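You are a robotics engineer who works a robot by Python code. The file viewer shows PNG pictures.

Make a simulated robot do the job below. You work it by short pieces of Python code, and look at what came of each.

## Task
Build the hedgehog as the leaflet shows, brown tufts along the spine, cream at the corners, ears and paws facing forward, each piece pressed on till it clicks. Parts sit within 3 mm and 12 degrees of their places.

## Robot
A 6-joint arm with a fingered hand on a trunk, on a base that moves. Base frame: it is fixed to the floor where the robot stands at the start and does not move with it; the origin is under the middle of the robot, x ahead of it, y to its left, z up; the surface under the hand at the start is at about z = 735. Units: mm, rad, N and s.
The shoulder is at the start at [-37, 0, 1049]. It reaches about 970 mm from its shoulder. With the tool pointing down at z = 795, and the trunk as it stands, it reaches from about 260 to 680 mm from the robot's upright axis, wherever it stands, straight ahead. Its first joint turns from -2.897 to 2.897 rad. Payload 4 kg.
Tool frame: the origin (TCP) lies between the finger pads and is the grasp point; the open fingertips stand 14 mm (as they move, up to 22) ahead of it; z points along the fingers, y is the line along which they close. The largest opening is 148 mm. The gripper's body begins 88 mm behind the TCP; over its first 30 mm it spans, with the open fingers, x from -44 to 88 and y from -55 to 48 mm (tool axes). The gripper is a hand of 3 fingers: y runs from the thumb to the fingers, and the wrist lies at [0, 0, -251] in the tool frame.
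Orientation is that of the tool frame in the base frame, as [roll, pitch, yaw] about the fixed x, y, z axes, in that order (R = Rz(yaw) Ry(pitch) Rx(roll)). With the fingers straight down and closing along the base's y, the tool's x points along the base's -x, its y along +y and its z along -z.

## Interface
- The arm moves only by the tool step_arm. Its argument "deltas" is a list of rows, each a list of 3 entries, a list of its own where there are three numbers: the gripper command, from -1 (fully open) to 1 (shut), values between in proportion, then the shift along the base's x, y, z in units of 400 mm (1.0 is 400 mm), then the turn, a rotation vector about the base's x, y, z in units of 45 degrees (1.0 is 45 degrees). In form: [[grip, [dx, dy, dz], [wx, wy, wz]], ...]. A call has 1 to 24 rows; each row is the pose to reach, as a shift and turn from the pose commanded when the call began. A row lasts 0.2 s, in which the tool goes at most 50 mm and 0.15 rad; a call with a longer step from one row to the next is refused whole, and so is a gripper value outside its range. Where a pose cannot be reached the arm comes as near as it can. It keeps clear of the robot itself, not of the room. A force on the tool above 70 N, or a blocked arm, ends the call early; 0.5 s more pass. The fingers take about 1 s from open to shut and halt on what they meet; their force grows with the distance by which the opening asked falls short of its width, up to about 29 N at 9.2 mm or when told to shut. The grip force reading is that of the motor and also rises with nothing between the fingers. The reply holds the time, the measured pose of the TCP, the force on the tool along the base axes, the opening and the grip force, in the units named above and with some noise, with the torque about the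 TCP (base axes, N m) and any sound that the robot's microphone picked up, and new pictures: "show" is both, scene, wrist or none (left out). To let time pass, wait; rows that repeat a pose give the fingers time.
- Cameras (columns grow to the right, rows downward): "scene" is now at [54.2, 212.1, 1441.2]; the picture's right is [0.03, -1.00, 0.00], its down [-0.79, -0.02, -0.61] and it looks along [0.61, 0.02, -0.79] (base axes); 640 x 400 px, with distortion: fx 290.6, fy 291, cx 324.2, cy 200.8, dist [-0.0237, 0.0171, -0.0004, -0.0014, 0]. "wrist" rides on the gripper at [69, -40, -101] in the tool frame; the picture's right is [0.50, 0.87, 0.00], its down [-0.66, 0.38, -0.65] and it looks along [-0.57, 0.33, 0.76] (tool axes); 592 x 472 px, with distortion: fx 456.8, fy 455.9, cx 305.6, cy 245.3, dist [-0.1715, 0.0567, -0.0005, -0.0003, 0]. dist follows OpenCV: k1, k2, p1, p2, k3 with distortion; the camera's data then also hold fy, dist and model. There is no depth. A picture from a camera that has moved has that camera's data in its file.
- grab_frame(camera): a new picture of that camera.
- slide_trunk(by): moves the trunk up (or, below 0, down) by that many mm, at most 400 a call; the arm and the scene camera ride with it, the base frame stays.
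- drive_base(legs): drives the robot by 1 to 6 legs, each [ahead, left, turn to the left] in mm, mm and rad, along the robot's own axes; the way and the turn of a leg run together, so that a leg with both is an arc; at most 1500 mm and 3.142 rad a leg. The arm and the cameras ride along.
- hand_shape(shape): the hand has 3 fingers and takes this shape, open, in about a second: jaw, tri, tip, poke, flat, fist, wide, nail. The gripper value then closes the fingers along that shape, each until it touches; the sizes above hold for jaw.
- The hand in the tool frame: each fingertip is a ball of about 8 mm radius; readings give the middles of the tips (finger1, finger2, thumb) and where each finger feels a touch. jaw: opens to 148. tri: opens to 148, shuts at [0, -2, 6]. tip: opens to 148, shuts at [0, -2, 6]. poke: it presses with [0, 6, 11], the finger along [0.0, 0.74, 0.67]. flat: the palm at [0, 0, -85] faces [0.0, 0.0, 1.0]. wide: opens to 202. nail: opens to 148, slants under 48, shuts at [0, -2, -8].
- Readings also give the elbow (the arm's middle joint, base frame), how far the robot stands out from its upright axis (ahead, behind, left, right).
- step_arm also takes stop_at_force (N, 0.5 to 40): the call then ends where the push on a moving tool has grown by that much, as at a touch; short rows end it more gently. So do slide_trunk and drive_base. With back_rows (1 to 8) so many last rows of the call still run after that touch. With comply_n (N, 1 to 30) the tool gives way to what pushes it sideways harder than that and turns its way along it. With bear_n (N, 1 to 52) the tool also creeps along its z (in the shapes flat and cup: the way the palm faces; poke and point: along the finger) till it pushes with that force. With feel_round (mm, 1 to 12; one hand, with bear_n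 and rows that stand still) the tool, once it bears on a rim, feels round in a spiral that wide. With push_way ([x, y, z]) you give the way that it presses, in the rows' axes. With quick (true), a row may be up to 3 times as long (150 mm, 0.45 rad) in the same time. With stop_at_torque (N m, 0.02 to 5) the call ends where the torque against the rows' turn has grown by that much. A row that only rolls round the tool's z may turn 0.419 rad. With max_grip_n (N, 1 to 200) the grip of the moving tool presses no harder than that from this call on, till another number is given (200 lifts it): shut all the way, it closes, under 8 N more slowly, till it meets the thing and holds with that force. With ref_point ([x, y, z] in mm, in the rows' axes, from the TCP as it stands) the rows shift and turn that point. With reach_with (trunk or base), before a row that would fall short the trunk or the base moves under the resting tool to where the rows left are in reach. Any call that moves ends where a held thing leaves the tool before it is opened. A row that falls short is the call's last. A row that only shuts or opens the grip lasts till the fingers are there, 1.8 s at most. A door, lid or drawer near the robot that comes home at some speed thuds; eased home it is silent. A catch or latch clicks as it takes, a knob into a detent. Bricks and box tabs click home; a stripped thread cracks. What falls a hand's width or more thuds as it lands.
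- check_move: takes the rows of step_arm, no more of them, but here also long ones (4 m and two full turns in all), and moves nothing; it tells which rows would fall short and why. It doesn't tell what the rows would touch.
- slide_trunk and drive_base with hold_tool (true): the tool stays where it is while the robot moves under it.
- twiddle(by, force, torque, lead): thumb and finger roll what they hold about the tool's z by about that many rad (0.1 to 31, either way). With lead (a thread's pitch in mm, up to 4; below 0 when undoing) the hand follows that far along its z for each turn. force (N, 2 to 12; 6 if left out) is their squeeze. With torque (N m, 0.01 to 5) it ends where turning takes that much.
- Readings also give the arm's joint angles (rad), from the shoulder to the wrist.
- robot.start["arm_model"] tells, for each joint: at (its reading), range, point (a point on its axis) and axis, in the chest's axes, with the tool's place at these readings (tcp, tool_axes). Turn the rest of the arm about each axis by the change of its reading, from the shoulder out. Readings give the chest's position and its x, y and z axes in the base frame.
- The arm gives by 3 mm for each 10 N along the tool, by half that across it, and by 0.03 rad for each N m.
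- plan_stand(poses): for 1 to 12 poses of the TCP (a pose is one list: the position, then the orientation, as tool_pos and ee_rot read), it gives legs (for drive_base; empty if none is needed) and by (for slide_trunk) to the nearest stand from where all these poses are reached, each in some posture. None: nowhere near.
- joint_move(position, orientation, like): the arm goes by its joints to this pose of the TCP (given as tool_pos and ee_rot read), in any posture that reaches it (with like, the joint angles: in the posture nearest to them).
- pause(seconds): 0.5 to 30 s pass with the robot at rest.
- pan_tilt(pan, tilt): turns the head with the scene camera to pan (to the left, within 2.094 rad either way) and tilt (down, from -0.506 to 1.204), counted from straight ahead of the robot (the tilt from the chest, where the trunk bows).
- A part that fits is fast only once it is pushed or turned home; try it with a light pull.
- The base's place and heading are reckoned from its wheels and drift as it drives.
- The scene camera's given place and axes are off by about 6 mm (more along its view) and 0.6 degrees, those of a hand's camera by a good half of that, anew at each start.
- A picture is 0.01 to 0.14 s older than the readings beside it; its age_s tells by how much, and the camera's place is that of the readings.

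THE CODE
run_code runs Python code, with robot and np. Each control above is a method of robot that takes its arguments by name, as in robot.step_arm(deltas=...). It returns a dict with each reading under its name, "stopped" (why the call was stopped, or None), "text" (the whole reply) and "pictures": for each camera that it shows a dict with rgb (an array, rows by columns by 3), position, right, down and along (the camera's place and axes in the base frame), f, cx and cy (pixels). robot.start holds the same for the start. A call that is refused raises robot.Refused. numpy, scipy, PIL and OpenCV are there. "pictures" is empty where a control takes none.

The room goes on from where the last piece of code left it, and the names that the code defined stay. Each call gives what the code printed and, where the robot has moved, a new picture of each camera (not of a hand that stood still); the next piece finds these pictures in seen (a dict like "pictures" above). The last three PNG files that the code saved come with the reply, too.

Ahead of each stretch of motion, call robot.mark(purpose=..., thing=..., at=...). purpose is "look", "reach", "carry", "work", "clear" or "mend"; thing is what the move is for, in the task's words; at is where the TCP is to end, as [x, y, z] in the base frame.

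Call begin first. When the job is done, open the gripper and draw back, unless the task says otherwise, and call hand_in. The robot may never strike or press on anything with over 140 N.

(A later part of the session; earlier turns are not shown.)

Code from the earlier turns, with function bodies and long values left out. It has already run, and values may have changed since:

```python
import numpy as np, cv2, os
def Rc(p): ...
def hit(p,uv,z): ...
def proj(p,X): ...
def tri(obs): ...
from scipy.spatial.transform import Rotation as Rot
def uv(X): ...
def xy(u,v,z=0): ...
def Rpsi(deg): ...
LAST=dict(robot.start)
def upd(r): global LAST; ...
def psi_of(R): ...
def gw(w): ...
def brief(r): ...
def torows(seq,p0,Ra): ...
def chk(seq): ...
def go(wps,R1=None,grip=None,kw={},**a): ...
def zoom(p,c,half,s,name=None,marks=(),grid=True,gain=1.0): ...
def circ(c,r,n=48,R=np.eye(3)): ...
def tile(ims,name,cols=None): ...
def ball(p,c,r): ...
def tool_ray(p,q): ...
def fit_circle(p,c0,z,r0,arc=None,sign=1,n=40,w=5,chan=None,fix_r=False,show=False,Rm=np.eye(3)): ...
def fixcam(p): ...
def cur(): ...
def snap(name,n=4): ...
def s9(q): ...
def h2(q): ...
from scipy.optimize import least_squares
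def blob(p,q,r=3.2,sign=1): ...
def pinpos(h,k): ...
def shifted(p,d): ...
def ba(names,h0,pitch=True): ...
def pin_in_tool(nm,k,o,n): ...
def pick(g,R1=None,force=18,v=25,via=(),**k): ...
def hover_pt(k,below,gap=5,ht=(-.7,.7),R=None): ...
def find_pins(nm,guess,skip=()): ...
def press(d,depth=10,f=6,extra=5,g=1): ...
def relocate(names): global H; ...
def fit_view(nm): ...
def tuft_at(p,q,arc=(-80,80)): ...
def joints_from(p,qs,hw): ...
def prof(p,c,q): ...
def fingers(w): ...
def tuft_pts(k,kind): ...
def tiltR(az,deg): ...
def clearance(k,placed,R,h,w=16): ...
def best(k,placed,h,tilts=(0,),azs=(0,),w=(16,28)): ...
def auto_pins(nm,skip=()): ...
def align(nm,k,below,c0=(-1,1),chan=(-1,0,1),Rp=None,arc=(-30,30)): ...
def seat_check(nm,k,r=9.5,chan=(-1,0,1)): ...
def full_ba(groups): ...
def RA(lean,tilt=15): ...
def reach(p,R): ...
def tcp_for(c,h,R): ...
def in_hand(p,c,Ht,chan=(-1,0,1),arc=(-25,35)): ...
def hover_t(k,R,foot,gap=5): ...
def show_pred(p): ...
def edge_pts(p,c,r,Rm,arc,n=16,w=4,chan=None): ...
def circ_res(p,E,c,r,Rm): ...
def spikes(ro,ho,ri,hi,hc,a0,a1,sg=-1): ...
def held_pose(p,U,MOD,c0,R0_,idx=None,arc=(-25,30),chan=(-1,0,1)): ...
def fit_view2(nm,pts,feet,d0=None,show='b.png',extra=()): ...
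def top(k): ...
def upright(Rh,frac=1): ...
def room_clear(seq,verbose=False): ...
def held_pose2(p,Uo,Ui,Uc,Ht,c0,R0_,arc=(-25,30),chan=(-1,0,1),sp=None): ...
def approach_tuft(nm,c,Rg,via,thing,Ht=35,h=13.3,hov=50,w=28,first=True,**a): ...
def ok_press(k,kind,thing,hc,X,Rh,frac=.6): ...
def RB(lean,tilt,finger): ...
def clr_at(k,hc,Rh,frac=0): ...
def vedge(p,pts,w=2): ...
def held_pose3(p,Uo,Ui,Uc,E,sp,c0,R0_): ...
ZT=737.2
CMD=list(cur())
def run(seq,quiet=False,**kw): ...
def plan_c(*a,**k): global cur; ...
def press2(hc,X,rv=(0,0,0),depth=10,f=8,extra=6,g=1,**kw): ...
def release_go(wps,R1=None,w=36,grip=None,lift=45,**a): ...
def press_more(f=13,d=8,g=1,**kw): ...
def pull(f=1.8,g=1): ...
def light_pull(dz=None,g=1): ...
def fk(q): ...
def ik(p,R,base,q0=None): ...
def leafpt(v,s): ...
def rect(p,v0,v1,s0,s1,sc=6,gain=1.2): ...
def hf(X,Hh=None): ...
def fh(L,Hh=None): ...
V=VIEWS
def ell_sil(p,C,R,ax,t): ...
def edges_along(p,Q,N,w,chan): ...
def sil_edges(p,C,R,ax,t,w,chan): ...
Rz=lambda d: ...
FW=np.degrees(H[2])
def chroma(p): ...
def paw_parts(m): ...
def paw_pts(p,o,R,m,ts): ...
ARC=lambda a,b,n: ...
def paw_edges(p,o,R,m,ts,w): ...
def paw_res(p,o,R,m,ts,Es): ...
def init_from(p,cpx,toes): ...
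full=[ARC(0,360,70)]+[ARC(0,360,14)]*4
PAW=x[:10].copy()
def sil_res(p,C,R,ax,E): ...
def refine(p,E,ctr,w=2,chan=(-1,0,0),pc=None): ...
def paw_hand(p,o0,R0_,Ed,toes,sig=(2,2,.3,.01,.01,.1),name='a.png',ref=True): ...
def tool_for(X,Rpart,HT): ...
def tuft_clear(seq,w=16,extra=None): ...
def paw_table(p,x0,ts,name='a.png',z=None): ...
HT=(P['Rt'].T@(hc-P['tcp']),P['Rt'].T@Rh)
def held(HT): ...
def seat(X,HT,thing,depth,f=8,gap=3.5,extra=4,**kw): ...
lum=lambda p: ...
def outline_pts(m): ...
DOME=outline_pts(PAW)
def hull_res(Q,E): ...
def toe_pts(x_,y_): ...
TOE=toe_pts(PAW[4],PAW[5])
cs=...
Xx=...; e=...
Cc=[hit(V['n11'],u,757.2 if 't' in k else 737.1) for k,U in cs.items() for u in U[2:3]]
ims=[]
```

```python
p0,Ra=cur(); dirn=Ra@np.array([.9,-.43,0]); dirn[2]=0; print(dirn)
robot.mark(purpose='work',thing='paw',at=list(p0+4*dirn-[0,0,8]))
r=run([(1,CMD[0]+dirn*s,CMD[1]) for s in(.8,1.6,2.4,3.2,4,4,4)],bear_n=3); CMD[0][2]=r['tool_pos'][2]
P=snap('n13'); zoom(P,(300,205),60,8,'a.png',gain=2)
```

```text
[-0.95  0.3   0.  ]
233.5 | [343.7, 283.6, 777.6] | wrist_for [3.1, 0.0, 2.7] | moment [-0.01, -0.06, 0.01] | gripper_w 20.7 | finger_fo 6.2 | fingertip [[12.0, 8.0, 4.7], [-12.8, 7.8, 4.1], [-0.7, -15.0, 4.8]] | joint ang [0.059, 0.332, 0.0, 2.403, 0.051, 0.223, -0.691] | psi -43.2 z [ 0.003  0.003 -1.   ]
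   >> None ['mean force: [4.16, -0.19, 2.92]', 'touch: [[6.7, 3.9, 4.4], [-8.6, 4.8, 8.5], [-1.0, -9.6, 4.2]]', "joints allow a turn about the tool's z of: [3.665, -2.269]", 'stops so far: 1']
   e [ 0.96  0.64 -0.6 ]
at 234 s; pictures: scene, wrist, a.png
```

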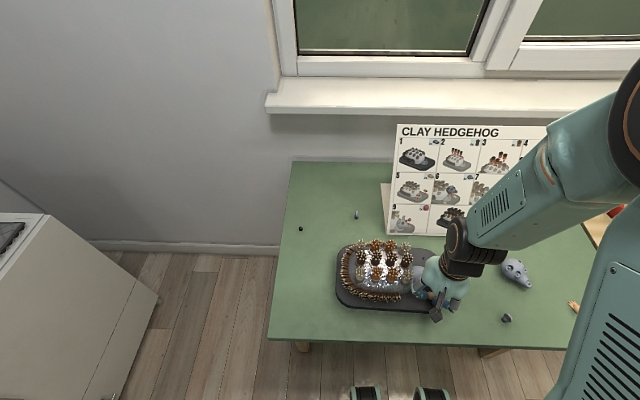

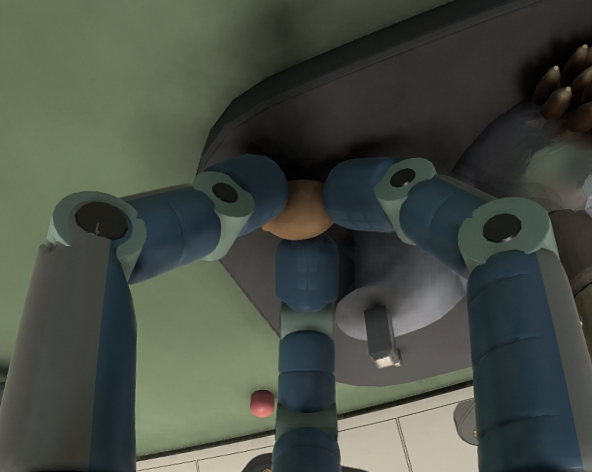

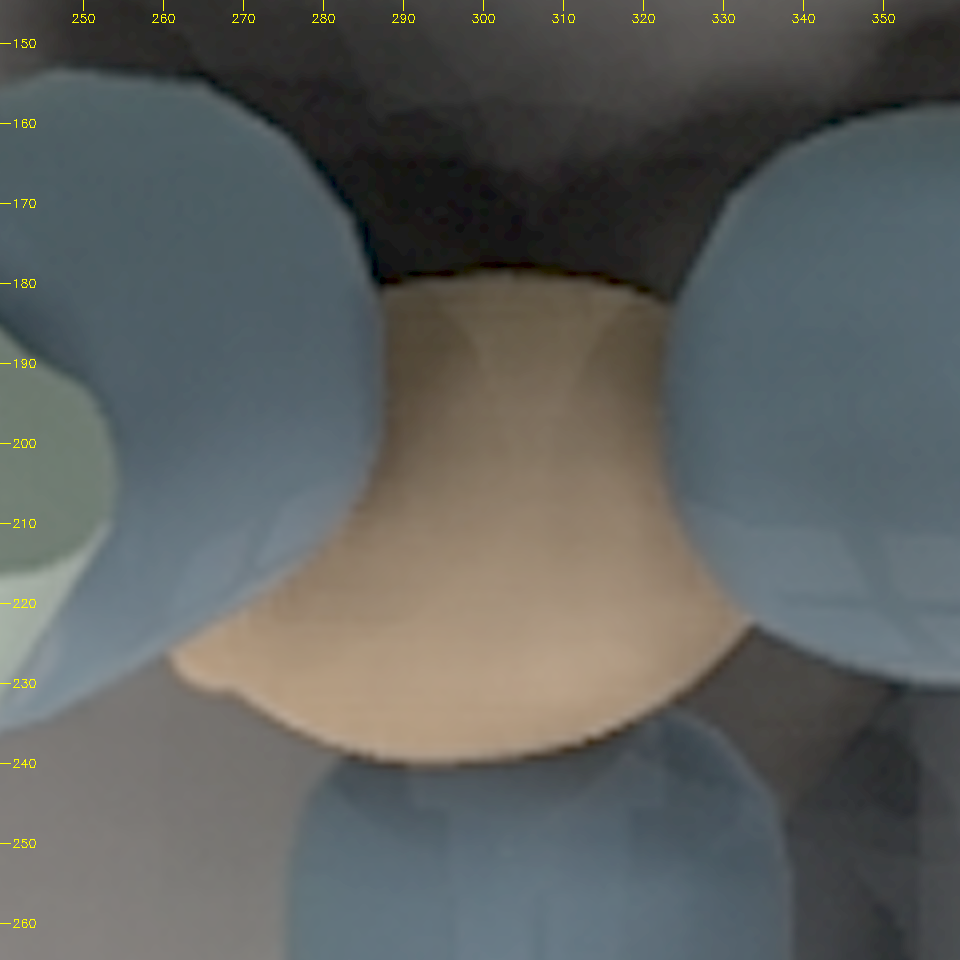

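```python
r=run([(1,CMD[0]+dirn*s,CMD[1]) for s in(.8,1.6,2.5,2.5,2.5,2.5)],bear_n=3); CMD[0][2]=r['tool_pos'][2]
P=snap('n14'); zoom(P,(300,205),60,8,'a.png',gain=2)
```

```text
235.2 | [341.8, 282.9, 777.1] | wrist_for [4.4, -1.4, 4.8] | moment [0.0, -0.09, 0.0] | gripper_w 20.5 | finger_fo 4.8 | fingertip [[11.6, 6.1, 4.3], [-13.6, 9.7, 4.2], [-0.7, -15.0, 4.8]] | joint ang [0.056, 0.328, 0.0, 2.409, 0.047, 0.218, -0.684] | psi -43.2 z [ 0.006  0.003 -1.   ]
   >> None ['mean force: [5.35, -0.93, 3.59]', 'touch: [[5.9, 3.9, 5.9], [-11.9, 5.7, 8.6], [-2.5, -8.8, 6.1]]', "joints allow a turn about the tool's z of: [3.665, -2.269]", 'stops so far: 1']
   e [ 1.43 -0.82 -0.5 ]
at 235 s; pictures: scene, wrist, a.png
```

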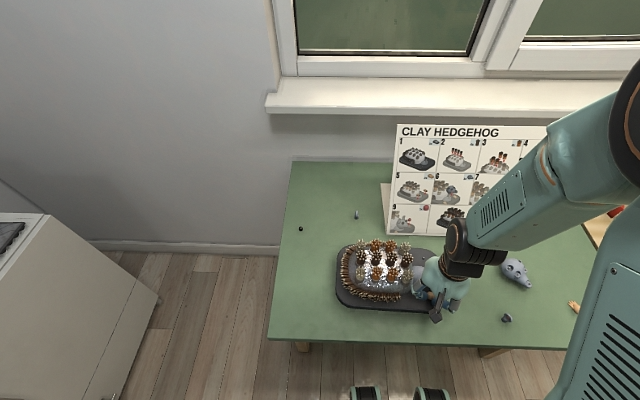

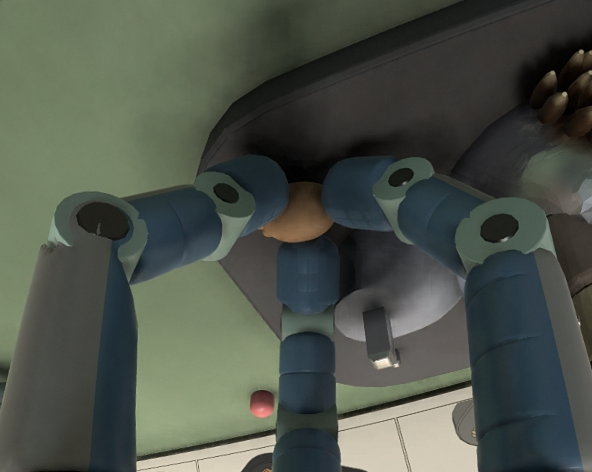

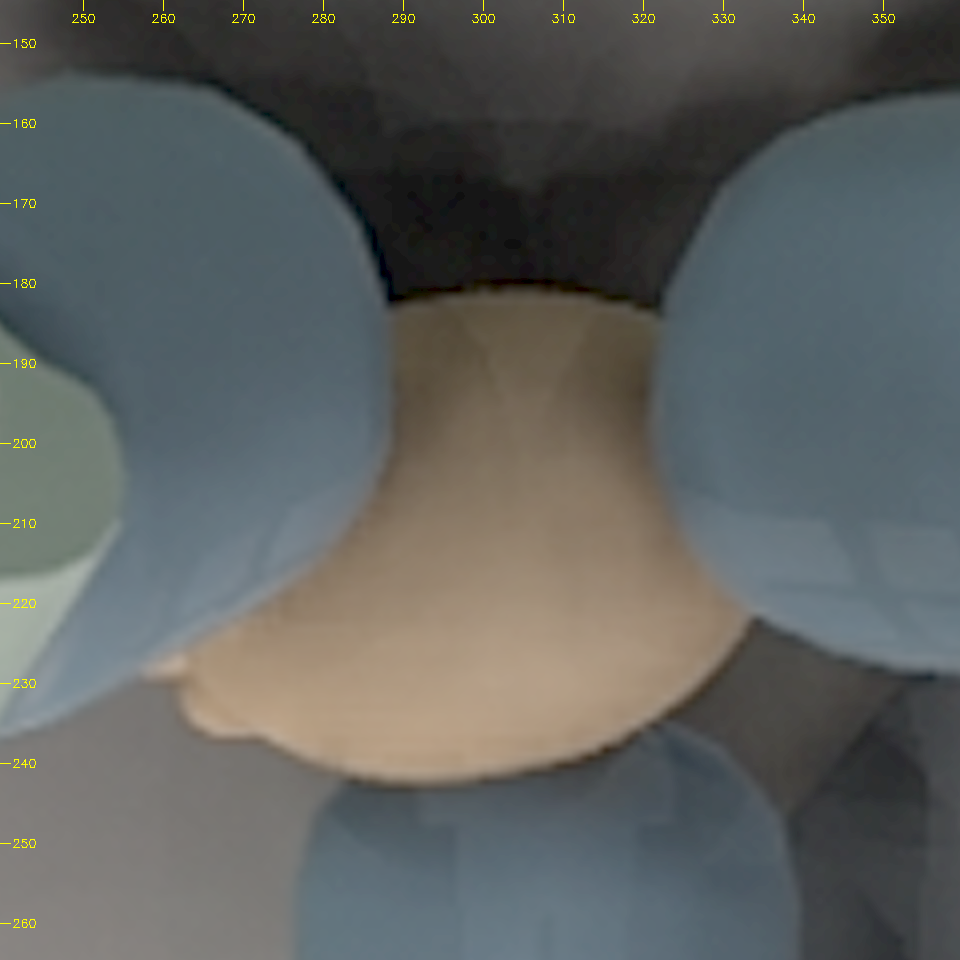

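```python
def track(pa,pb,u,guess=None,h=9):
    A=cv2.cvtColor(pa['rgb'],cv2.COLOR_RGB2GRAY); B=cv2.cvtColor(pb['rgb'],cv2.COLOR_RGB2GRAY)
    p0=np.array([[u]],np.float32); p1=np.array([[u if guess is None else guess]],np.float32)
    q,st,er=cv2.calcOpticalFlowPyrLK(A,B,p0,p1,winSize=(2*h+1,2*h+1),maxLevel=1,flags=cv2.OPTFLOW_USE_INITIAL_FLOW,criteria=(3,50,.001)); return q[0,0].astype(float)
OB={'B':{'n7':(447.8,69.2),'n9':(500.6,90),'n11':(215,105.8),'n12':(211,119)},'C':{'n7':(486,30),'n9':(543,53.3),'n11':(236.6,77),'n12':(233.8,88.3)},
'Bt':{'n7':(474,100.5),'n9':(536,126),'n11':(211.3,133),'n12':(206.7,151)},'Ct':{'n7':(515,59.5),'n9':(582,87.5),'n11':(232.3,103),'n12':(229.5,119)},
'neck':{'n4':(380.3,314.7),'n11':(378.6,325.2),'n12':(387.6,355.3),'m5':(455.3,12.7),'m6':(479,19.8),'m7':(485.8,31.8)},
'pn':{'m5':(467.9,102.7),'m6':(485.8,121.7),'m7':(491.1,137.8),'n11':(308.3,168),'n7':(589.5,150.5)},
'pf':{'n4':(397.2,328.6),'n11':(392,337),'n12':(399.8,359.8)},
'nose':{'n7':(404.2,410.5),'n9':(411.6,428.2),'n11':(261,385.3)}}
OB['pn'].pop('n7')
OB['nose']['n12']=track(V['n11'],V['n12'],OB['nose']['n11'],proj(V['n12'],(495.35,218.29,744.75))[0],14)
for k in('B','C','Ct','neck','nose'):
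    Xk=tri([(V[n],u) for n,u in OB[k].items()])[0]
    for n in('n13','n14'): OB[k][n]=track(V['n12'],V[n],OB[k]['n12'],np.array(OB[k]['n12'])+proj(V[n],Xk)[0]-proj(V['n12'],Xk)[0],12)
def bundle(OB,extra=None):
    names=sorted({n for o in OB.values() for n in o}); keys=list(OB); X0=np.array([tri([(V[n],u) for n,u in OB[k].items()])[0] if k!='pf' else fh((116.3,50,764)) for k in keys])
    def res(x):
        Xs=X0+x[:3*len(keys)].reshape(-1,3); d=x[3*len(keys):].reshape(-1,6); out=[(d[:,:3]/.8).ravel(),(d[:,3:]/.003).ravel()]
        for n,dd in zip(names,d):
            q=shifted(V[n],dd); ks=[i for i,k in enumerate(keys) if n in OB[k]]
            out.append(((proj(q,Xs[ks])-np.array([OB[keys[i]][n] for i in ks]))/.5).ravel())
        out.append([(Xs[keys.index('pn'),2]-Xs[keys.index('pf'),2])/.1]); return np.concatenate(out)
    o=least_squares(res,np.zeros(3*len(keys)+6*len(names)),x_scale=np.r_[np.ones(3*len(keys)),np.tile([1,1,1,.01,.01,.01],len(names))],loss='soft_l1')
    Xs=dict(zip(keys,X0+o.x[:3*len(keys)].reshape(-1,3))); d=dict(zip(names,o.x[3*len(keys):].reshape(-1,6))); print('rms',np.std(o.fun).round(2)); return Xs,d
Xs,dv_=bundle(OB)
for k in Xs: print(k,hf(Xs[k]))
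for n in dv_: print(n,dv_[n][:3],np.degrees(dv_[n][3:]))
def inview(n,Xw,d):
    p=V[n]; q=shifted(p,d); return p['position']+Rc(p)@(Rc(q).T@(np.array(Xw)-q['position']))
for n in('n11','n12','n13','n14'): p=V[n]; print(n,'pin top in tool',p['Rt'].T@(inview(n,Xs['pn'],dv_[n])-p['tcp']))
p=V['n9']; print('table in tool n9',p['Rt'].T@(inview('n9',np.r_[p['tcp'][:2],(Xs['B'][2]+Xs['C'][2])/2],dv_['n9'])-p['tcp']))
```

```text
rms 0.47
B [144.11 -72.83 736.09]
C [131.42 -79.43 736.33]
Bt [142.74 -71.3  756.54]
Ct [131.   -77.78 756.6 ]
neck [111.57  -0.27 795.27]
pn [116.59 -49.83 764.21]
pf [116.31  49.19 764.21]
nose [209.22  93.18 741.94]
m5 [-0.26 -0.66  0.2 ] [-0.04  0.04 -0.06]
m6 [ 0.21 -0.21 -0.1 ] [ 0.   -0.03 -0.01]
m7 [ 0.15 -0.14 -0.02] [ 0.   -0.01 -0.01]
n11 [-0.09  0.73 -0.16] [ 0.01 -0.06  0.28]
n12 [ 0.19  0.04 -0.67] [ 0.03 -0.04 -0.04]
n13 [ 0.29 -0.06  0.52] [-0.01  0.02 -0.  ]
n14 [0.1  0.48 0.39] [-0.06 -0.01 -0.01]
n4 [-0.1  -0.13 -0.14] [-0.01  0.01 -0.01]
n7 [ 0.25  0.4  -0.38] [-0.1   0.03  0.  ]
n9 [-1.53 -0.34  0.31] [0.1  0.04 0.02]
n11 pin top in tool [ 3.55 -0.97 27.04]
n12 pin top in tool [ 4.98 -0.6  13.36]
n13 pin top in tool [ 1.4   0.68 13.38]
n14 pin top in tool [ 0.01  1.1  13.79]
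table in tool n9 [-0.92  1.26 13.34]
at 235 s; pictures: none, as the robot has not moved
```

```python
def fit_paw2(p,low,topa,toe,o0,R0_,zc=None,sig=(2,2,1.5,.3,.3,.1),toe2=None):
    low=refine(p,low,(298,207),pc=lum(p)); topa=refine(p,topa,(298,207),pc=lum(p)); toe=refine(p,toe,np.mean(toe,0)+[3,-5],1.2,pc=lum(p))
    def pose(y): R=Rot.from_rotvec(y[3:]).as_matrix()@R0_; return o0+y[:3]+R0_@[2,0,6]-R@[2,0,6],R
    def res(y):
        o,R=pose(y); Q=proj(p,o+DOME@R.T)
        out=np.r_[(hull_res(Q,np.vstack([low,topa]))+.6)/.25,(hull_res(proj(p,o+TOE@R.T),toe)+.5)/.3,y/np.array(sig)]
        if zc is not None: out=np.r_[out,((R.T@(zc[0]-o))[2]-zc[1])/.05]
        return out
    s=least_squares(res,np.zeros(6),x_scale=[1,1,1,.1,.1,.1]); o,R=pose(s.x); return o,R,s.cost
P=V['n14']; Xp=inview('n14',Xs['pn'],dv_['n14']); o0,R0_=P['tcp']+P['Rt']@[1,0,14],P['Rt']@HT[1]
low=[(276,238),(282,240.7),(288,242),(295,242.3),(302,241.7),(309,240.2),(316,237.5),(322,234.3),(327,230.3),(331,225.5)]; topa=[(290,182.2),(295,181.2),(300,180.7),(305,180.6),(311,181.2),(316,182.3),(320,183.5)]; toe=[(262.5,232),(264,235),(267,236.7),(270,236.8)]
ims=[]
for zc in(-.3,1,2.5):
    o,R,cs_=fit_paw2(P,low,topa,toe,o0,R0_,(Xp,zc)); print(zc,'cost %.1f'%cs_,'pin in paw',(R.T@(Xp-o)).round(1),'axis',R[:,2],'yaw',np.degrees(np.arctan2(R[1,0],R[0,0])).round(1),'touch in paw',[(R.T@(P['tcp']+P['Rt']@t-o)).round(1).tolist() for t in np.array(LAST['touch'])])
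    ims.append(zoom(P,(295,210),50,5,gain=1.8,marks=paw_pts(P,o,R,PAW,full)))
tile(ims,'a.png')
p=V['n12']; Xp2=inview('n12',Xs['pn'],dv_['n12'])
o,R,cs_=fit_paw2(p,[(271,230.5),(276,233.3),(282,236),(288,237.5),(295,238),(302,237.7),(309,236.3),(316,233.5),(322,230.3),(327,226.5),(331,223)],[(289,178),(294,177),(299,176.6),(305,176.7),(311,177.3),(316,178.3),(320,179.5)],[(263,225.5),(265,227),(267,228)],p['tcp']+p['Rt']@[2,-1,13],p['Rt']@HT[1],(Xp2,-.3))
print('n12 cost %.1f'%cs_,'pin in paw',(R.T@(Xp2-o)).round(1),'axis',R[:,2],'touch',[(R.T@(p['tcp']+p['Rt']@t-o)).round(1).tolist() for t in np.array([(6.75,3.8,4.7),(-8.45,5.5,8.15),(-1.65,-9.8,5.1)])])
```

```text
-0.3 cost 160.9 pin in paw [ 0.3 -2.5 -0.3] axis [-0.56 -0.22  0.8 ] yaw -81.4 touch in paw [[-7.3, 0.3, 6.0], [5.9, 10.0, -1.7], [7.0, -2.3, 10.6]]
1 cost 151.0 pin in paw [-0.6 -2.6  1. ] axis [-0.59 -0.11  0.8 ] yaw -85.1 touch in paw [[-7.4, 0.3, 8.1], [4.8, 9.9, -1.2], [7.3, -2.3, 11.1]]
2.5 cost 149.4 pin in paw [-1.5 -2.7  2.5] axis [-0.62  0.08  0.78] yaw -91.7 touch in paw [[-6.8, 0.4, 10.7], [3.4, 9.7, -1.1], [8.2, -2.1, 10.8]]
n12 cost 44.9 pin in paw [-1.2 -2.8 -0.3] axis [-0.2  -0.27  0.94] touch [[-7.0, 1.5, 6.4], [4.9, 11.2, 3.1], [7.4, -3.8, 10.8]]
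at 235 s; pictures: a.png
```

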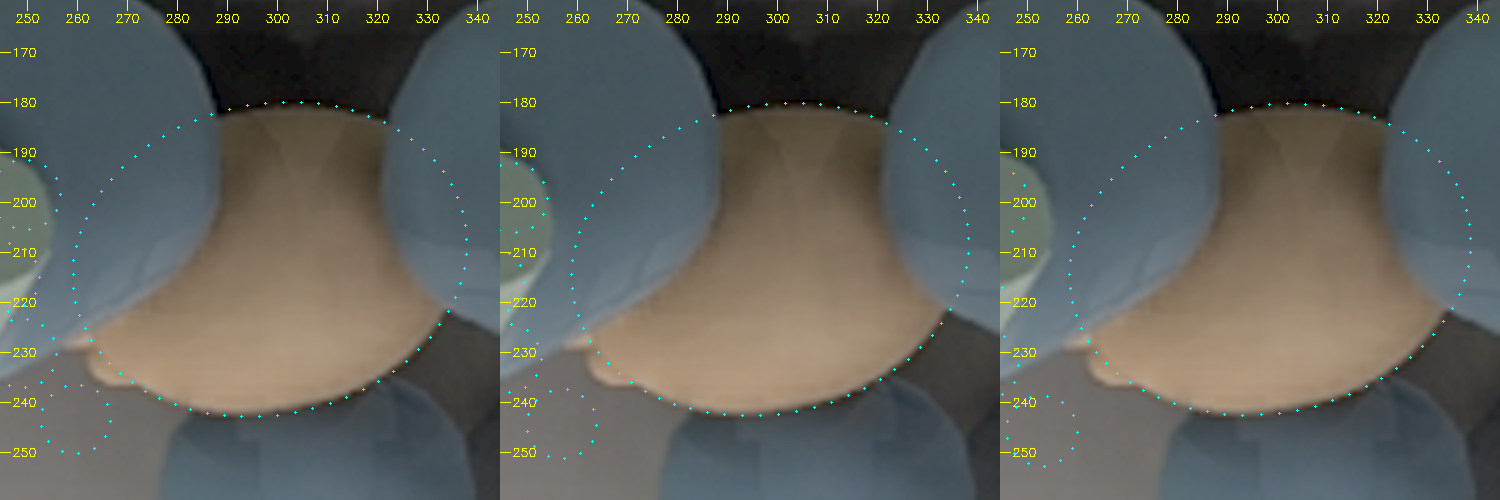

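```python
def fit_paw2(p,low,topa,toec,o0,R0_,zc=None,sig=(2,2,1.5,.3,.3,.1),ti=1):
    low=refine(p,low,(298,207),pc=lum(p)); topa=refine(p,topa,(298,207),pc=lum(p)); tc=np.array(paw_parts(PAW)[ti][0])
    def pose(y): R=Rot.from_rotvec(y[3:]).as_matrix()@R0_; return o0+y[:3]+R0_@[2,0,6]-R@[2,0,6],R
    def res(y):
        o,R=pose(y); Q=proj(p,o+DOME@R.T)
        out=np.r_[(hull_res(Q,np.vstack([low,topa]))+.6)/.3,(proj(p,o+R@tc)[0]-toec)/.4,y/np.array(sig)]
        if zc is not None: out=np.r_[out,((R.T@(zc[0]-o))[2]-zc[1])/.05]
        return out
    s=least_squares(res,np.zeros(6),x_scale=[1,1,1,.1,.1,.1]); o,R=pose(s.x); return o,R,s.cost
ims=[]
def rep(p,o,R,cs_,Xp,tc): print('cost %.1f'%cs_,'pin in paw',(R.T@(Xp-o)).round(1),'axis',R[:,2],'yaw',np.degrees(np.arctan2(R[1,0],R[0,0])).round(1),'touch in paw',[(R.T@(p['tcp']+p['Rt']@t-o)).round(1).tolist() for t in np.array(tc)]); ims.append(zoom(p,(295,210),50,5,gain=1.8,marks=paw_pts(p,o,R,PAW,full)))
for zc in(-.3,1.5,3):
    o,R,cs_=fit_paw2(P,low,topa,(268.6,230.3),o0,R0_,(Xp,zc)); rep(P,o,R,cs_,Xp,LAST['touch'])
for zc in(-.3,1.5):
    o,R,cs_=fit_paw2(p,[(271,230.5),(276,233.3),(282,236),(288,237.5),(295,238),(302,237.7),(309,236.3),(316,233.5),(322,230.3),(327,226.5),(331,223)],[(289,178),(294,177),(299,176.6),(305,176.7),(311,177.3),(316,178.3),(320,179.5)],(268.5,221.7),p['tcp']+p['Rt']@[2,-1,13],p['Rt']@HT[1],(Xp2,zc))
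    rep(p,o,R,cs_,Xp2,[(6.75,3.8,4.7),(-8.45,5.5,8.15),(-1.65,-9.8,5.1)])
p1=V['n11']; X1=inview('n11',Xs['pn'],dv_['n11'])
o,R,cs_=fit_paw2(p1,[(287,234.8),(294,235),(301,234.5),(308,233),(315,230),(321,226.5),(326,222.5),(330,218.5)],[(286,175.7),(291,174),(297,172.5),(304,171.6),(315,172.3),(320,173.5),(324,175)],(263,231.6),p1['tcp']+p1['Rt']@[2.6,-1.2,14.85],p1['Rt']@HT[1],None,sig=(2,2,.1,.1,.1,.05))
rep(p1,o,R,cs_,X1,[(7.8,4.25,6.85),(-8.8,4,8.1),(-1.6,-10.65,7)]); print(p1['Rt'].T@(o-p1['tcp']))
tile(ims,'a.png',3)
```

```text
cost 17.7 pin in paw [ 1.2  4.  -0.3] axis [ 0.28 -0.07  0.96] yaw -73.4 touch in paw [[-6.4, 1.8, 6.1], [8.3, 12.1, 8.3], [7.1, -5.2, 6.2]]
cost 68.2 pin in paw [0.  2.3 1.4] axis [ 0.3  -0.01  0.96] yaw -73.4 touch in paw [[-7.2, -0.3, 8.2], [7.5, 10.2, 9.9], [6.4, -7.1, 7.3]]
cost 143.3 pin in paw [-0.8  0.7  2.9] axis [0.3  0.04 0.95] yaw -73.4 touch in paw [[-7.6, -2.2, 9.9], [6.9, 8.4, 11.2], [6.0, -8.7, 8.2]]
cost 68.7 pin in paw [-1.4  0.4 -0.4] axis [ 0.3  -0.12  0.95] yaw -76.8 touch in paw [[-6.8, 0.9, 7.8], [5.3, 10.7, 9.3], [7.5, -6.2, 8.2]]
cost 175.0 pin in paw [-2.4 -2.2  1.3] axis [ 0.19 -0.14  0.97] yaw -78.6 touch in paw [[-7.9, -0.9, 9.5], [4.0, 9.3, 9.8], [6.7, -7.4, 10.6]]
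cost 21.8 pin in paw [ -0.8  -1.  -12.3] axis [-0.05 -0.01  1.  ] yaw -79.4 touch in paw [[-7.4, 1.7, 7.7], [6.2, 11.2, 6.0], [9.0, -4.8, 7.9]]
[ 2.63 -1.13 14.67]
at 235 s; pictures: a.png
```

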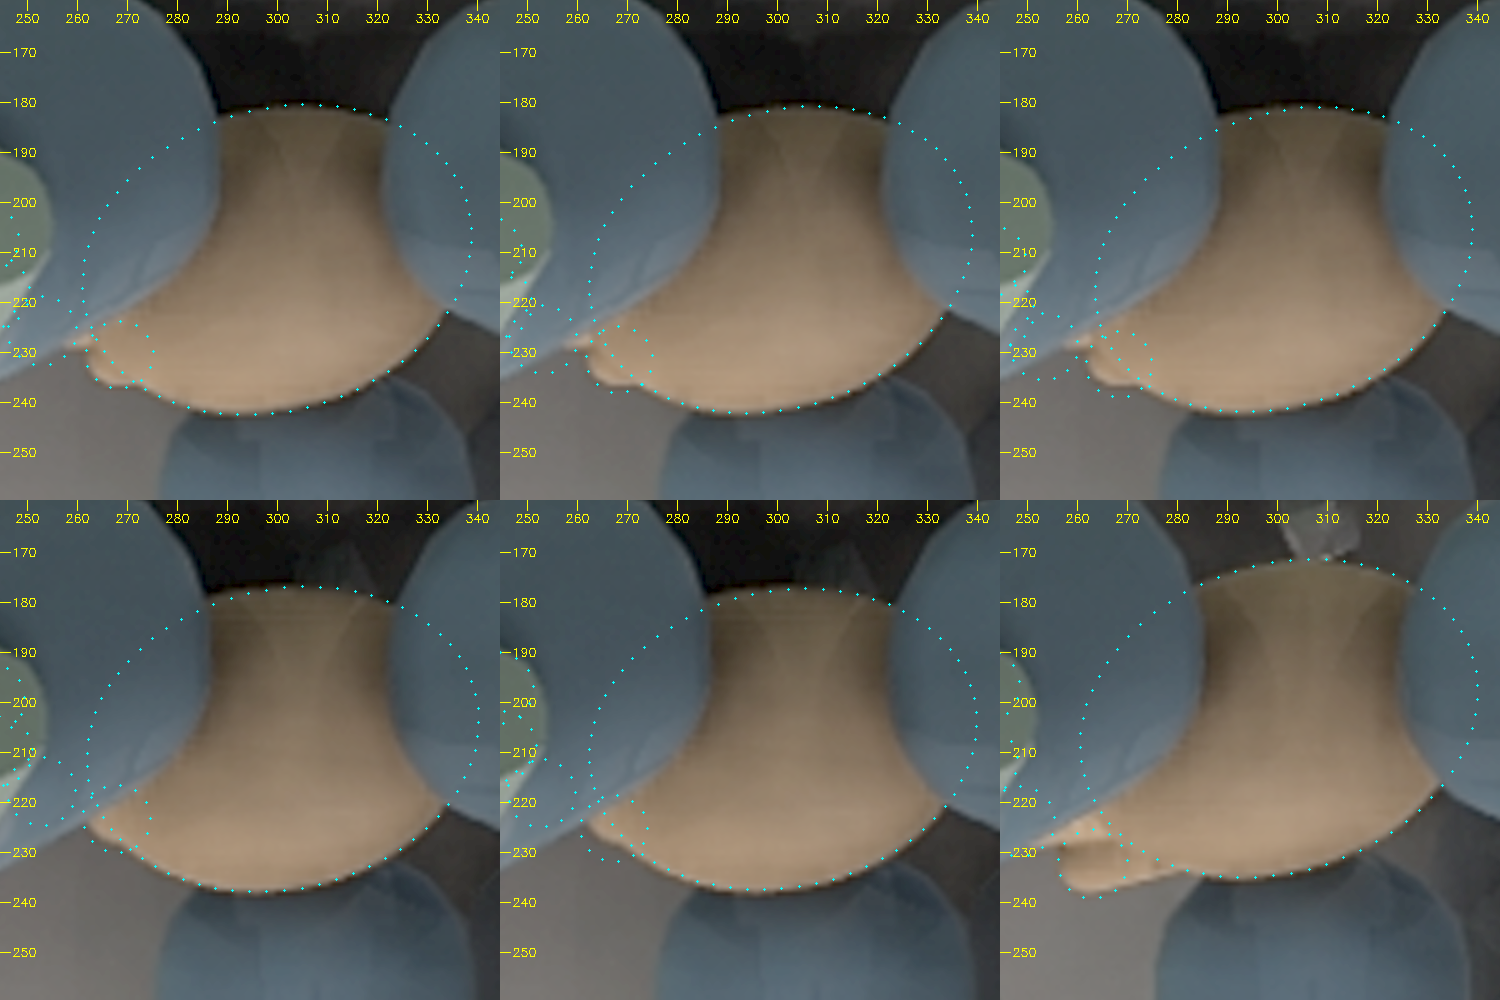

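```python
r=run([(1,CMD[0]-dirn*s,CMD[1]) for s in(.5,1,1.5,1.5,1.5,1.5)],bear_n=6); CMD[0][2]=r['tool_pos'][2]
P=snap('n15'); zoom(P,(300,205),60,8,'a.png',gain=2)
```

```text
236.9 | [343.4, 283.1, 776.9] | wrist_for [2.6, 2.0, 3.8] | moment [0.02, -0.06, -0.03] | gripper_w 20.4 | finger_fo 5.4 | fingertip [[12.8, 8.6, 5.0], [-13.0, 9.4, 4.2], [-0.7, -15.0, 4.8]] | joint ang [0.056, 0.337, 0.0, 2.407, 0.049, 0.216, -0.686] | psi -43.2 z [ 0.003  0.003 -1.   ]
   >> None ['mean force: [3.57, 1.21, 3.95]', 'touch: [[7.0, 5.1, 6.0], [-9.9, 6.1, 7.6], [-2.1, -8.6, 5.2]]', "joints allow a turn about the tool's z of: [3.665, -2.269]", 'stops so far: 1']
   e [ 1.61 -0.16 -0.2 ]
at 237 s; pictures: scene, wrist, a.png
```

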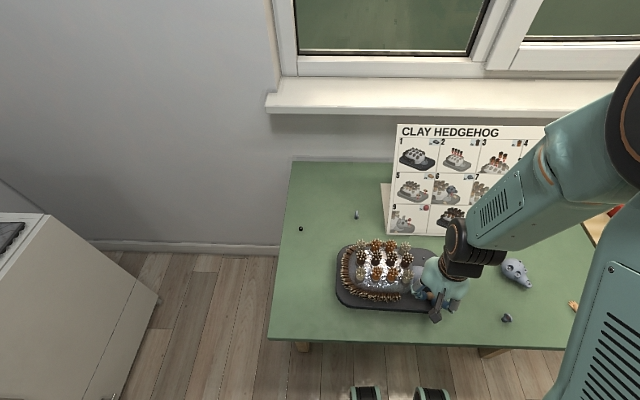

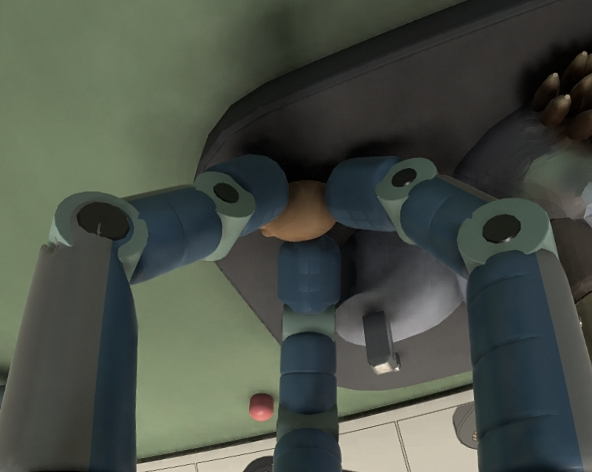

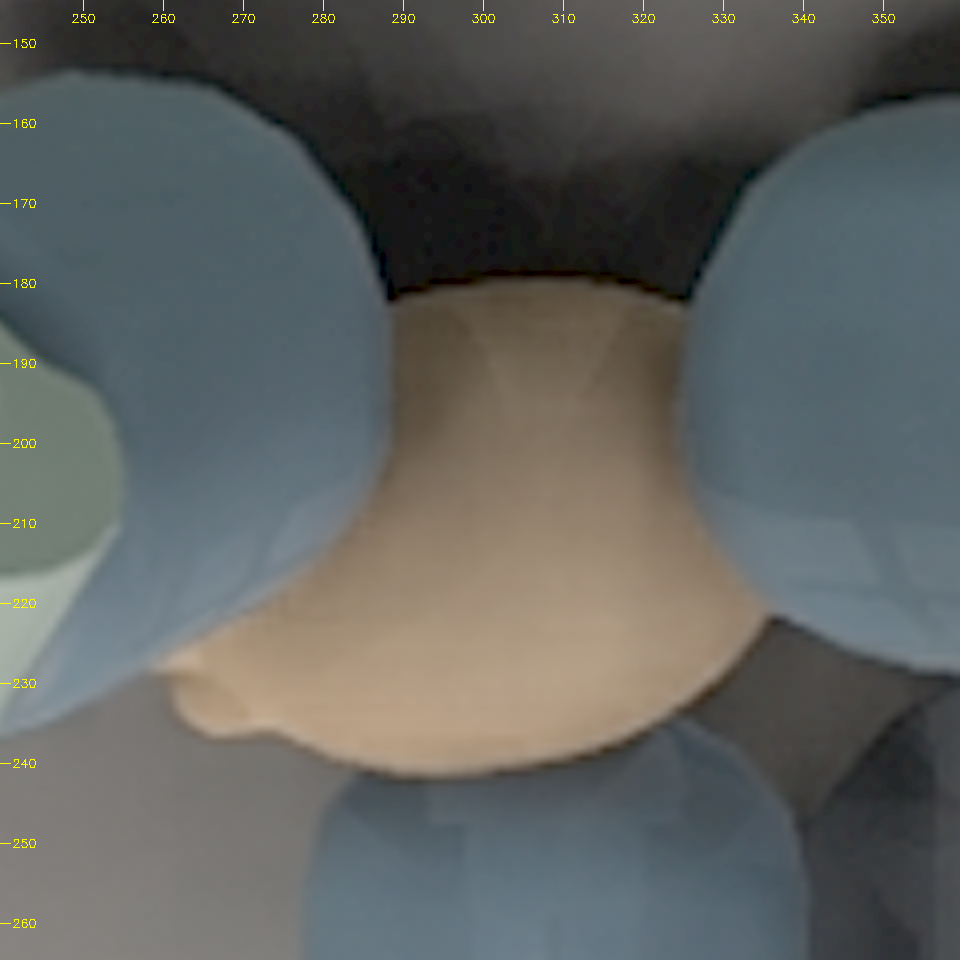

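```python
def locate(n,ref='n14',keys=('B','C','Ct','neck','nose')):
    p=V[n]; U=[]
    for k in keys:
        u=track(V[ref],p,OB[k][ref],np.array(OB[k][ref])+proj(p,Xs[k])[0]-proj(V[ref],Xs[k])[0],12); OB[k][n]=u; U.append(u)
    Pk=np.array([Xs[k] for k in keys]); o=least_squares(lambda d:np.r_[d[:3]/1.2,d[3:]/.003,((proj(shifted(p,d),Pk)-U)/.5).ravel()],np.zeros(6),x_scale=[1,1,1,.01,.01,.01],loss='soft_l1')
    print(n,'off',o.x[:3],np.degrees(o.x[3:]),'rms %.2f'%np.std(o.fun)); dv_[n]=o.x; return lambda Xw:inview(n,Xw,o.x)
f=locate('n15'); Xp=f(Xs['pn']); print('pin top in tool',P['Rt'].T@(Xp-P['tcp']))
low=[(277,236.7),(283,239.3),(289,240.8),(296,241.3),(303,240.8),(310,239.5),(317,237.2),(323,234),(328,230),(333,224.5)]; topa=[(291,181.6),(296,180.3),(301,179.5),(306,179.3),(312,179.6),(317,180.5),(322,182)]
ims=[]
for zc in(-.3,1.5,3):
    o,R,cs_=fit_paw2(P,low,topa,(267.5,230.3),P['tcp']+P['Rt']@[1,0,14],P['Rt']@HT[1],(Xp,zc)); rep(P,o,R,cs_,Xp,LAST['touch'])
```

```text
n15 off [ 0.05 -0.   -0.37] [-0.07 -0.01 -0.02] rms 0.23
pin top in tool [-0.04  0.77 11.78]
cost 6.3 pin in paw [ 2.6  4.5 -0.3] axis [ 0.18 -0.12  0.98] yaw -76.3 touch in paw [[-6.5, 3.6, 4.0], [7.2, 13.5, 6.2], [8.3, -3.3, 6.2]]
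cost 21.9 pin in paw [1.7 3.5 1.4] axis [ 0.26 -0.03  0.97] yaw -75.9 touch in paw [[-7.1, 2.1, 6.2], [6.7, 11.8, 8.4], [7.8, -4.9, 6.8]]
cost 69.1 pin in paw [0.9 2.  2.9] axis [0.28 0.02 0.96] yaw -75.8 touch in paw [[-7.6, 0.4, 8.0], [6.1, 10.2, 9.9], [7.4, -6.4, 7.6]]
at 237 s; pictures: none, as the robot has not moved
```

```python
lat=np.array([.7,.3,0])
r=run([(1,CMD[0]+lat*min(1,z/3)-[0,0,z],CMD[1]) for z in(1.5,3,4.5,6,7.5,9)],stop_at_force=6)
P=snap('n16'); zoom(P,(300,205),60,8,'a.png',gain=2)
f=locate('n16','n15'); Xp=f(Xs['pn']); print('pin top in tool',P['Rt'].T@(Xp-P['tcp']))
```

```text
238.6 | [342.0, 285.6, 770.8] | wrist_for [0.3, 1.8, 4.7] | moment [-0.01, -0.05, -0.05] | gripper_w 19.4 | finger_fo 6.3 | fingertip [[13.8, 8.2, 3.7], [-12.4, 9.0, 4.6], [-0.7, -16.4, 5.3]] | joint ang [0.054, 0.349, 0.0, 2.402, 0.047, 0.209, -0.682] | psi -43.2 z [ 0.002  0.003 -1.   ]
   >> stopped in row 6: the force on the tool changed by as much as was asked; the commanded pose now lies on the row's line, as far along as the tool got ['touch: [[6.5, 5.0, 6.6], [-9.2, 4.9, 6.4], [-1.4, -10.3, 6.3]]', "joints allow a turn about the tool's z of: [3.665, -2.269]", 'heard: snap', 'stops so far: 1', "stopped in row 6: the force on the tool changed by as much as was asked; the commanded pose now lies on the row's line, as far along as the tool got"]
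   e [-0.49  2.04  0.  ]
n16 off [ 0.29 -0.55  0.68] [-0.01  0.02 -0.02] rms 3.34
pin top in tool [-0.22  0.01  8.02]
at 239 s; pictures: scene, wrist, a.png
```

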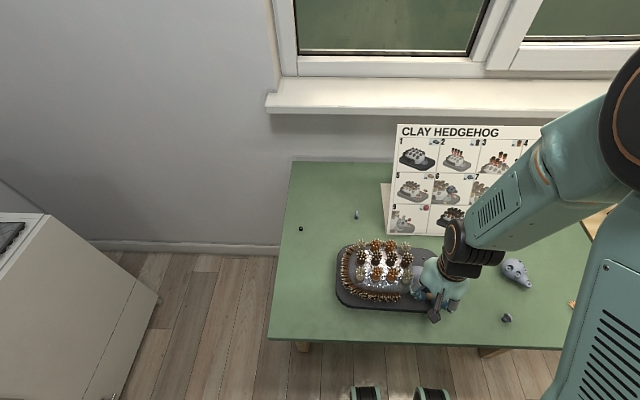

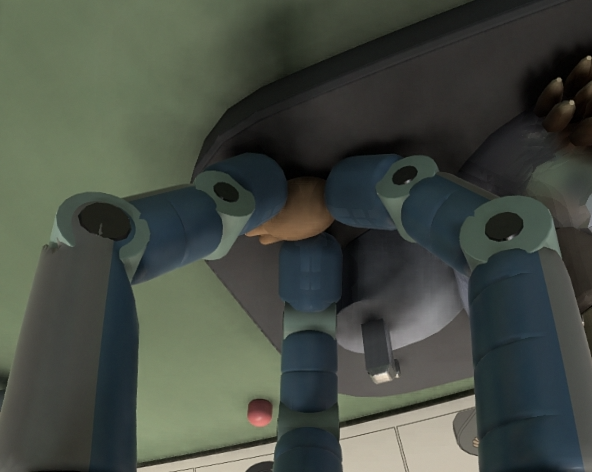

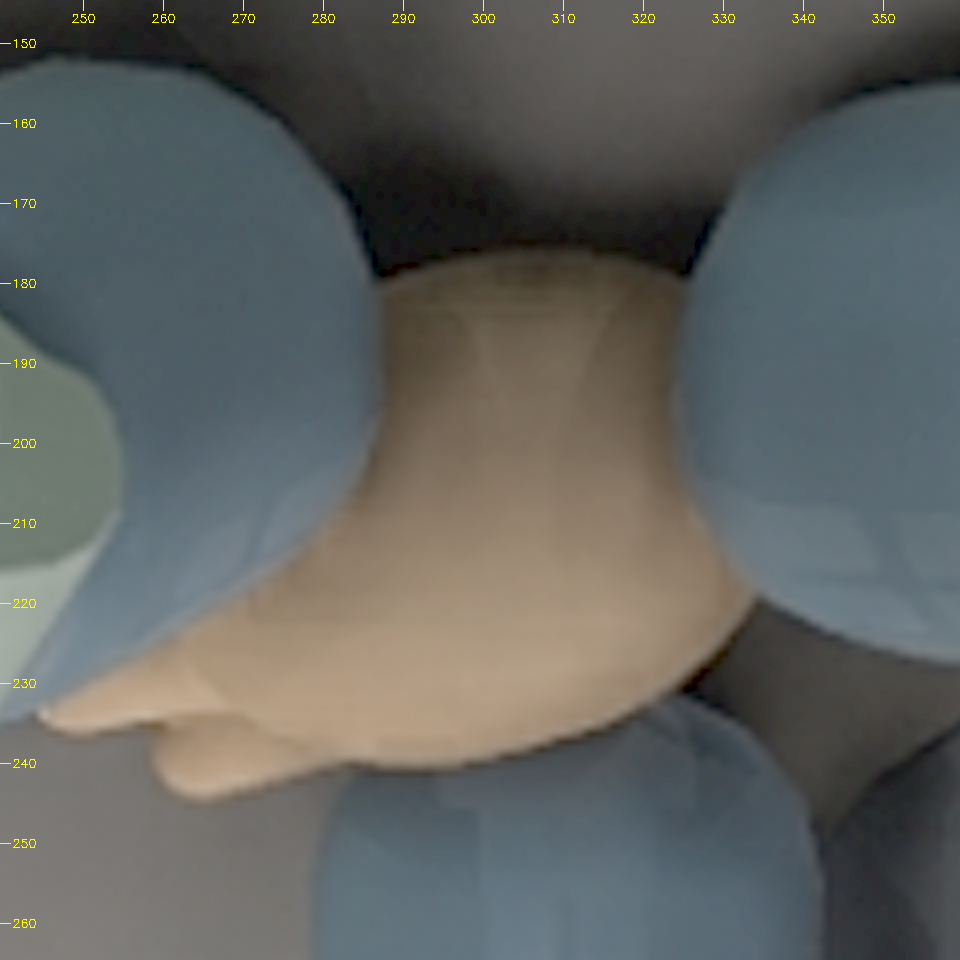

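```python
robot.mark(purpose='work',thing='paw',at=list(CMD[0]+[0,0,2.3]))
r=light_pull(2.4); brief(r)
P=snap('n17')
for k in('B','C','Ct','neck','nose'): print(k,OB[k]['n16'].round(1),proj(shifted(V['n16'],dv_['n16']),Xs[k])[0].round(1))
p=V['n16']; Xp=inview('n16',Xs['pn'],dv_['n16'])
low=[(288,240.3),(295,240.7),(302,239.7),(309,238),(316,235),(322,232),(328,227),(332,222.5)]; topa=[(290,178.7),(295,177.2),(301,176),(307,175.5),(313,175.7),(318,176.6),(322,177.6)]
ims=[]; o,R,cs_=fit_paw2(p,low,topa,(265,238.2),Xp-[0,0,7.7],Rz(FW),(Xp,7.7),sig=(3,3,1,.002,.002,.05)); rep(p,o,R,cs_,Xp,[[6.5,5,6.6],[-9.2,4.9,6.4],[-1.4,-10.3,6.3]])
ims.append(zoom(P,(295,210),50,5,gain=1.8)); tile(ims,'a.png')
```

```text
pull 2.4 mm: mean force [2.24, 2.38, 2.44] [0.02, -0.01, 0.01] []
240.1 | [343.3, 284.8, 773.4] | wrist_for [2.0, 2.4, 2.9] | moment [0.02, -0.01, 0.01] | gripper_w 19.7 | finger_fo 4.1 | fingertip [[12.2, 8.9, 4.2], [-13.3, 9.2, 4.7], [-0.3, -14.6, 5.3]] | joint ang [0.056, 0.344, 0.0, 2.405, 0.052, 0.211, -0.691] | psi -43.1 z [ 0.003  0.001 -1.   ]
   >> None ['mean force: [2.24, 2.38, 2.44]', 'touch: [[7.0, 6.1, 8.8], [-9.7, 5.1, 8.2], [-1.4, -8.9, 7.1]]', "joints allow a turn about the tool's z of: [3.665, -2.269]", 'stops so far: 1']
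B [204.5 138.9] [204.3 139.3]
C [227.4 108.7] [226.9 108.9]
Ct [217.1 146.9] [221.4 141.8]
neck [381.5 377.4] [381.5 377.7]
nose [259.5 415.7] [259.6 415.5]
cost 110.0 pin in paw [1.  0.7 7.6] axis [-0.  0.  1.] yaw -75.9 touch in paw [[-7.4, 1.2, 9.0], [5.9, 9.6, 9.2], [7.6, -7.4, 9.3]]
at 240 s; pictures: scene, wrist, a.png
```

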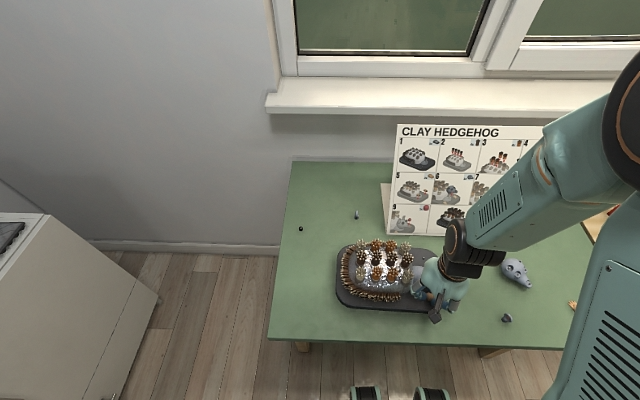

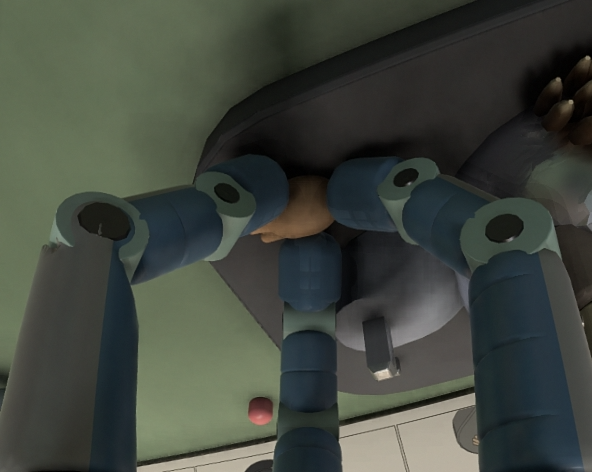

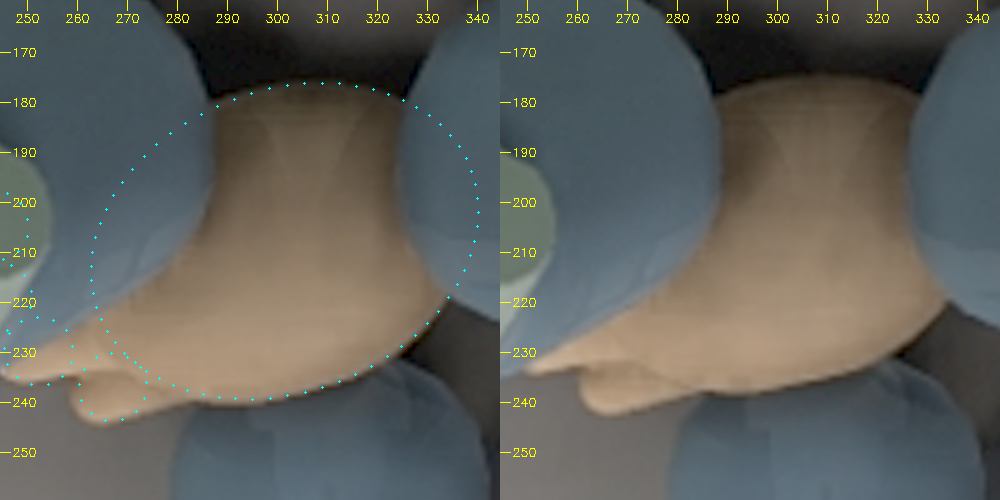

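```python
r=light_pull(2.2); P=snap('n18'); f=locate('n18','n16',('B','C','neck','nose')); print('pin top in tool',P['Rt'].T@(f(Xs['pn'])-P['tcp']),r.get('touch'))
zoom(P,(295,205),60,8,'b.png',gain=1.8,marks=paw_pts(P,f(Xs['pn'])-[0,0,7.7]-Rz(-76)@[1,.7,0],Rz(-76),PAW,full))
```

```text
pull 2.2 mm: mean force [3.16, 1.41, 1.24] [0.0, -0.05, 0.05] []
n18 off [0.77 1.03 0.33] [ 0.09  0.05 -0.07] rms 0.37
pin top in tool [-0.    0.98 11.46] [[8.4, 6.4, 9.4], [-8.4, 4.6, 9.0], [-1.0, -8.9, 8.8]]
at 241 s; pictures: scene, wrist, b.png
```

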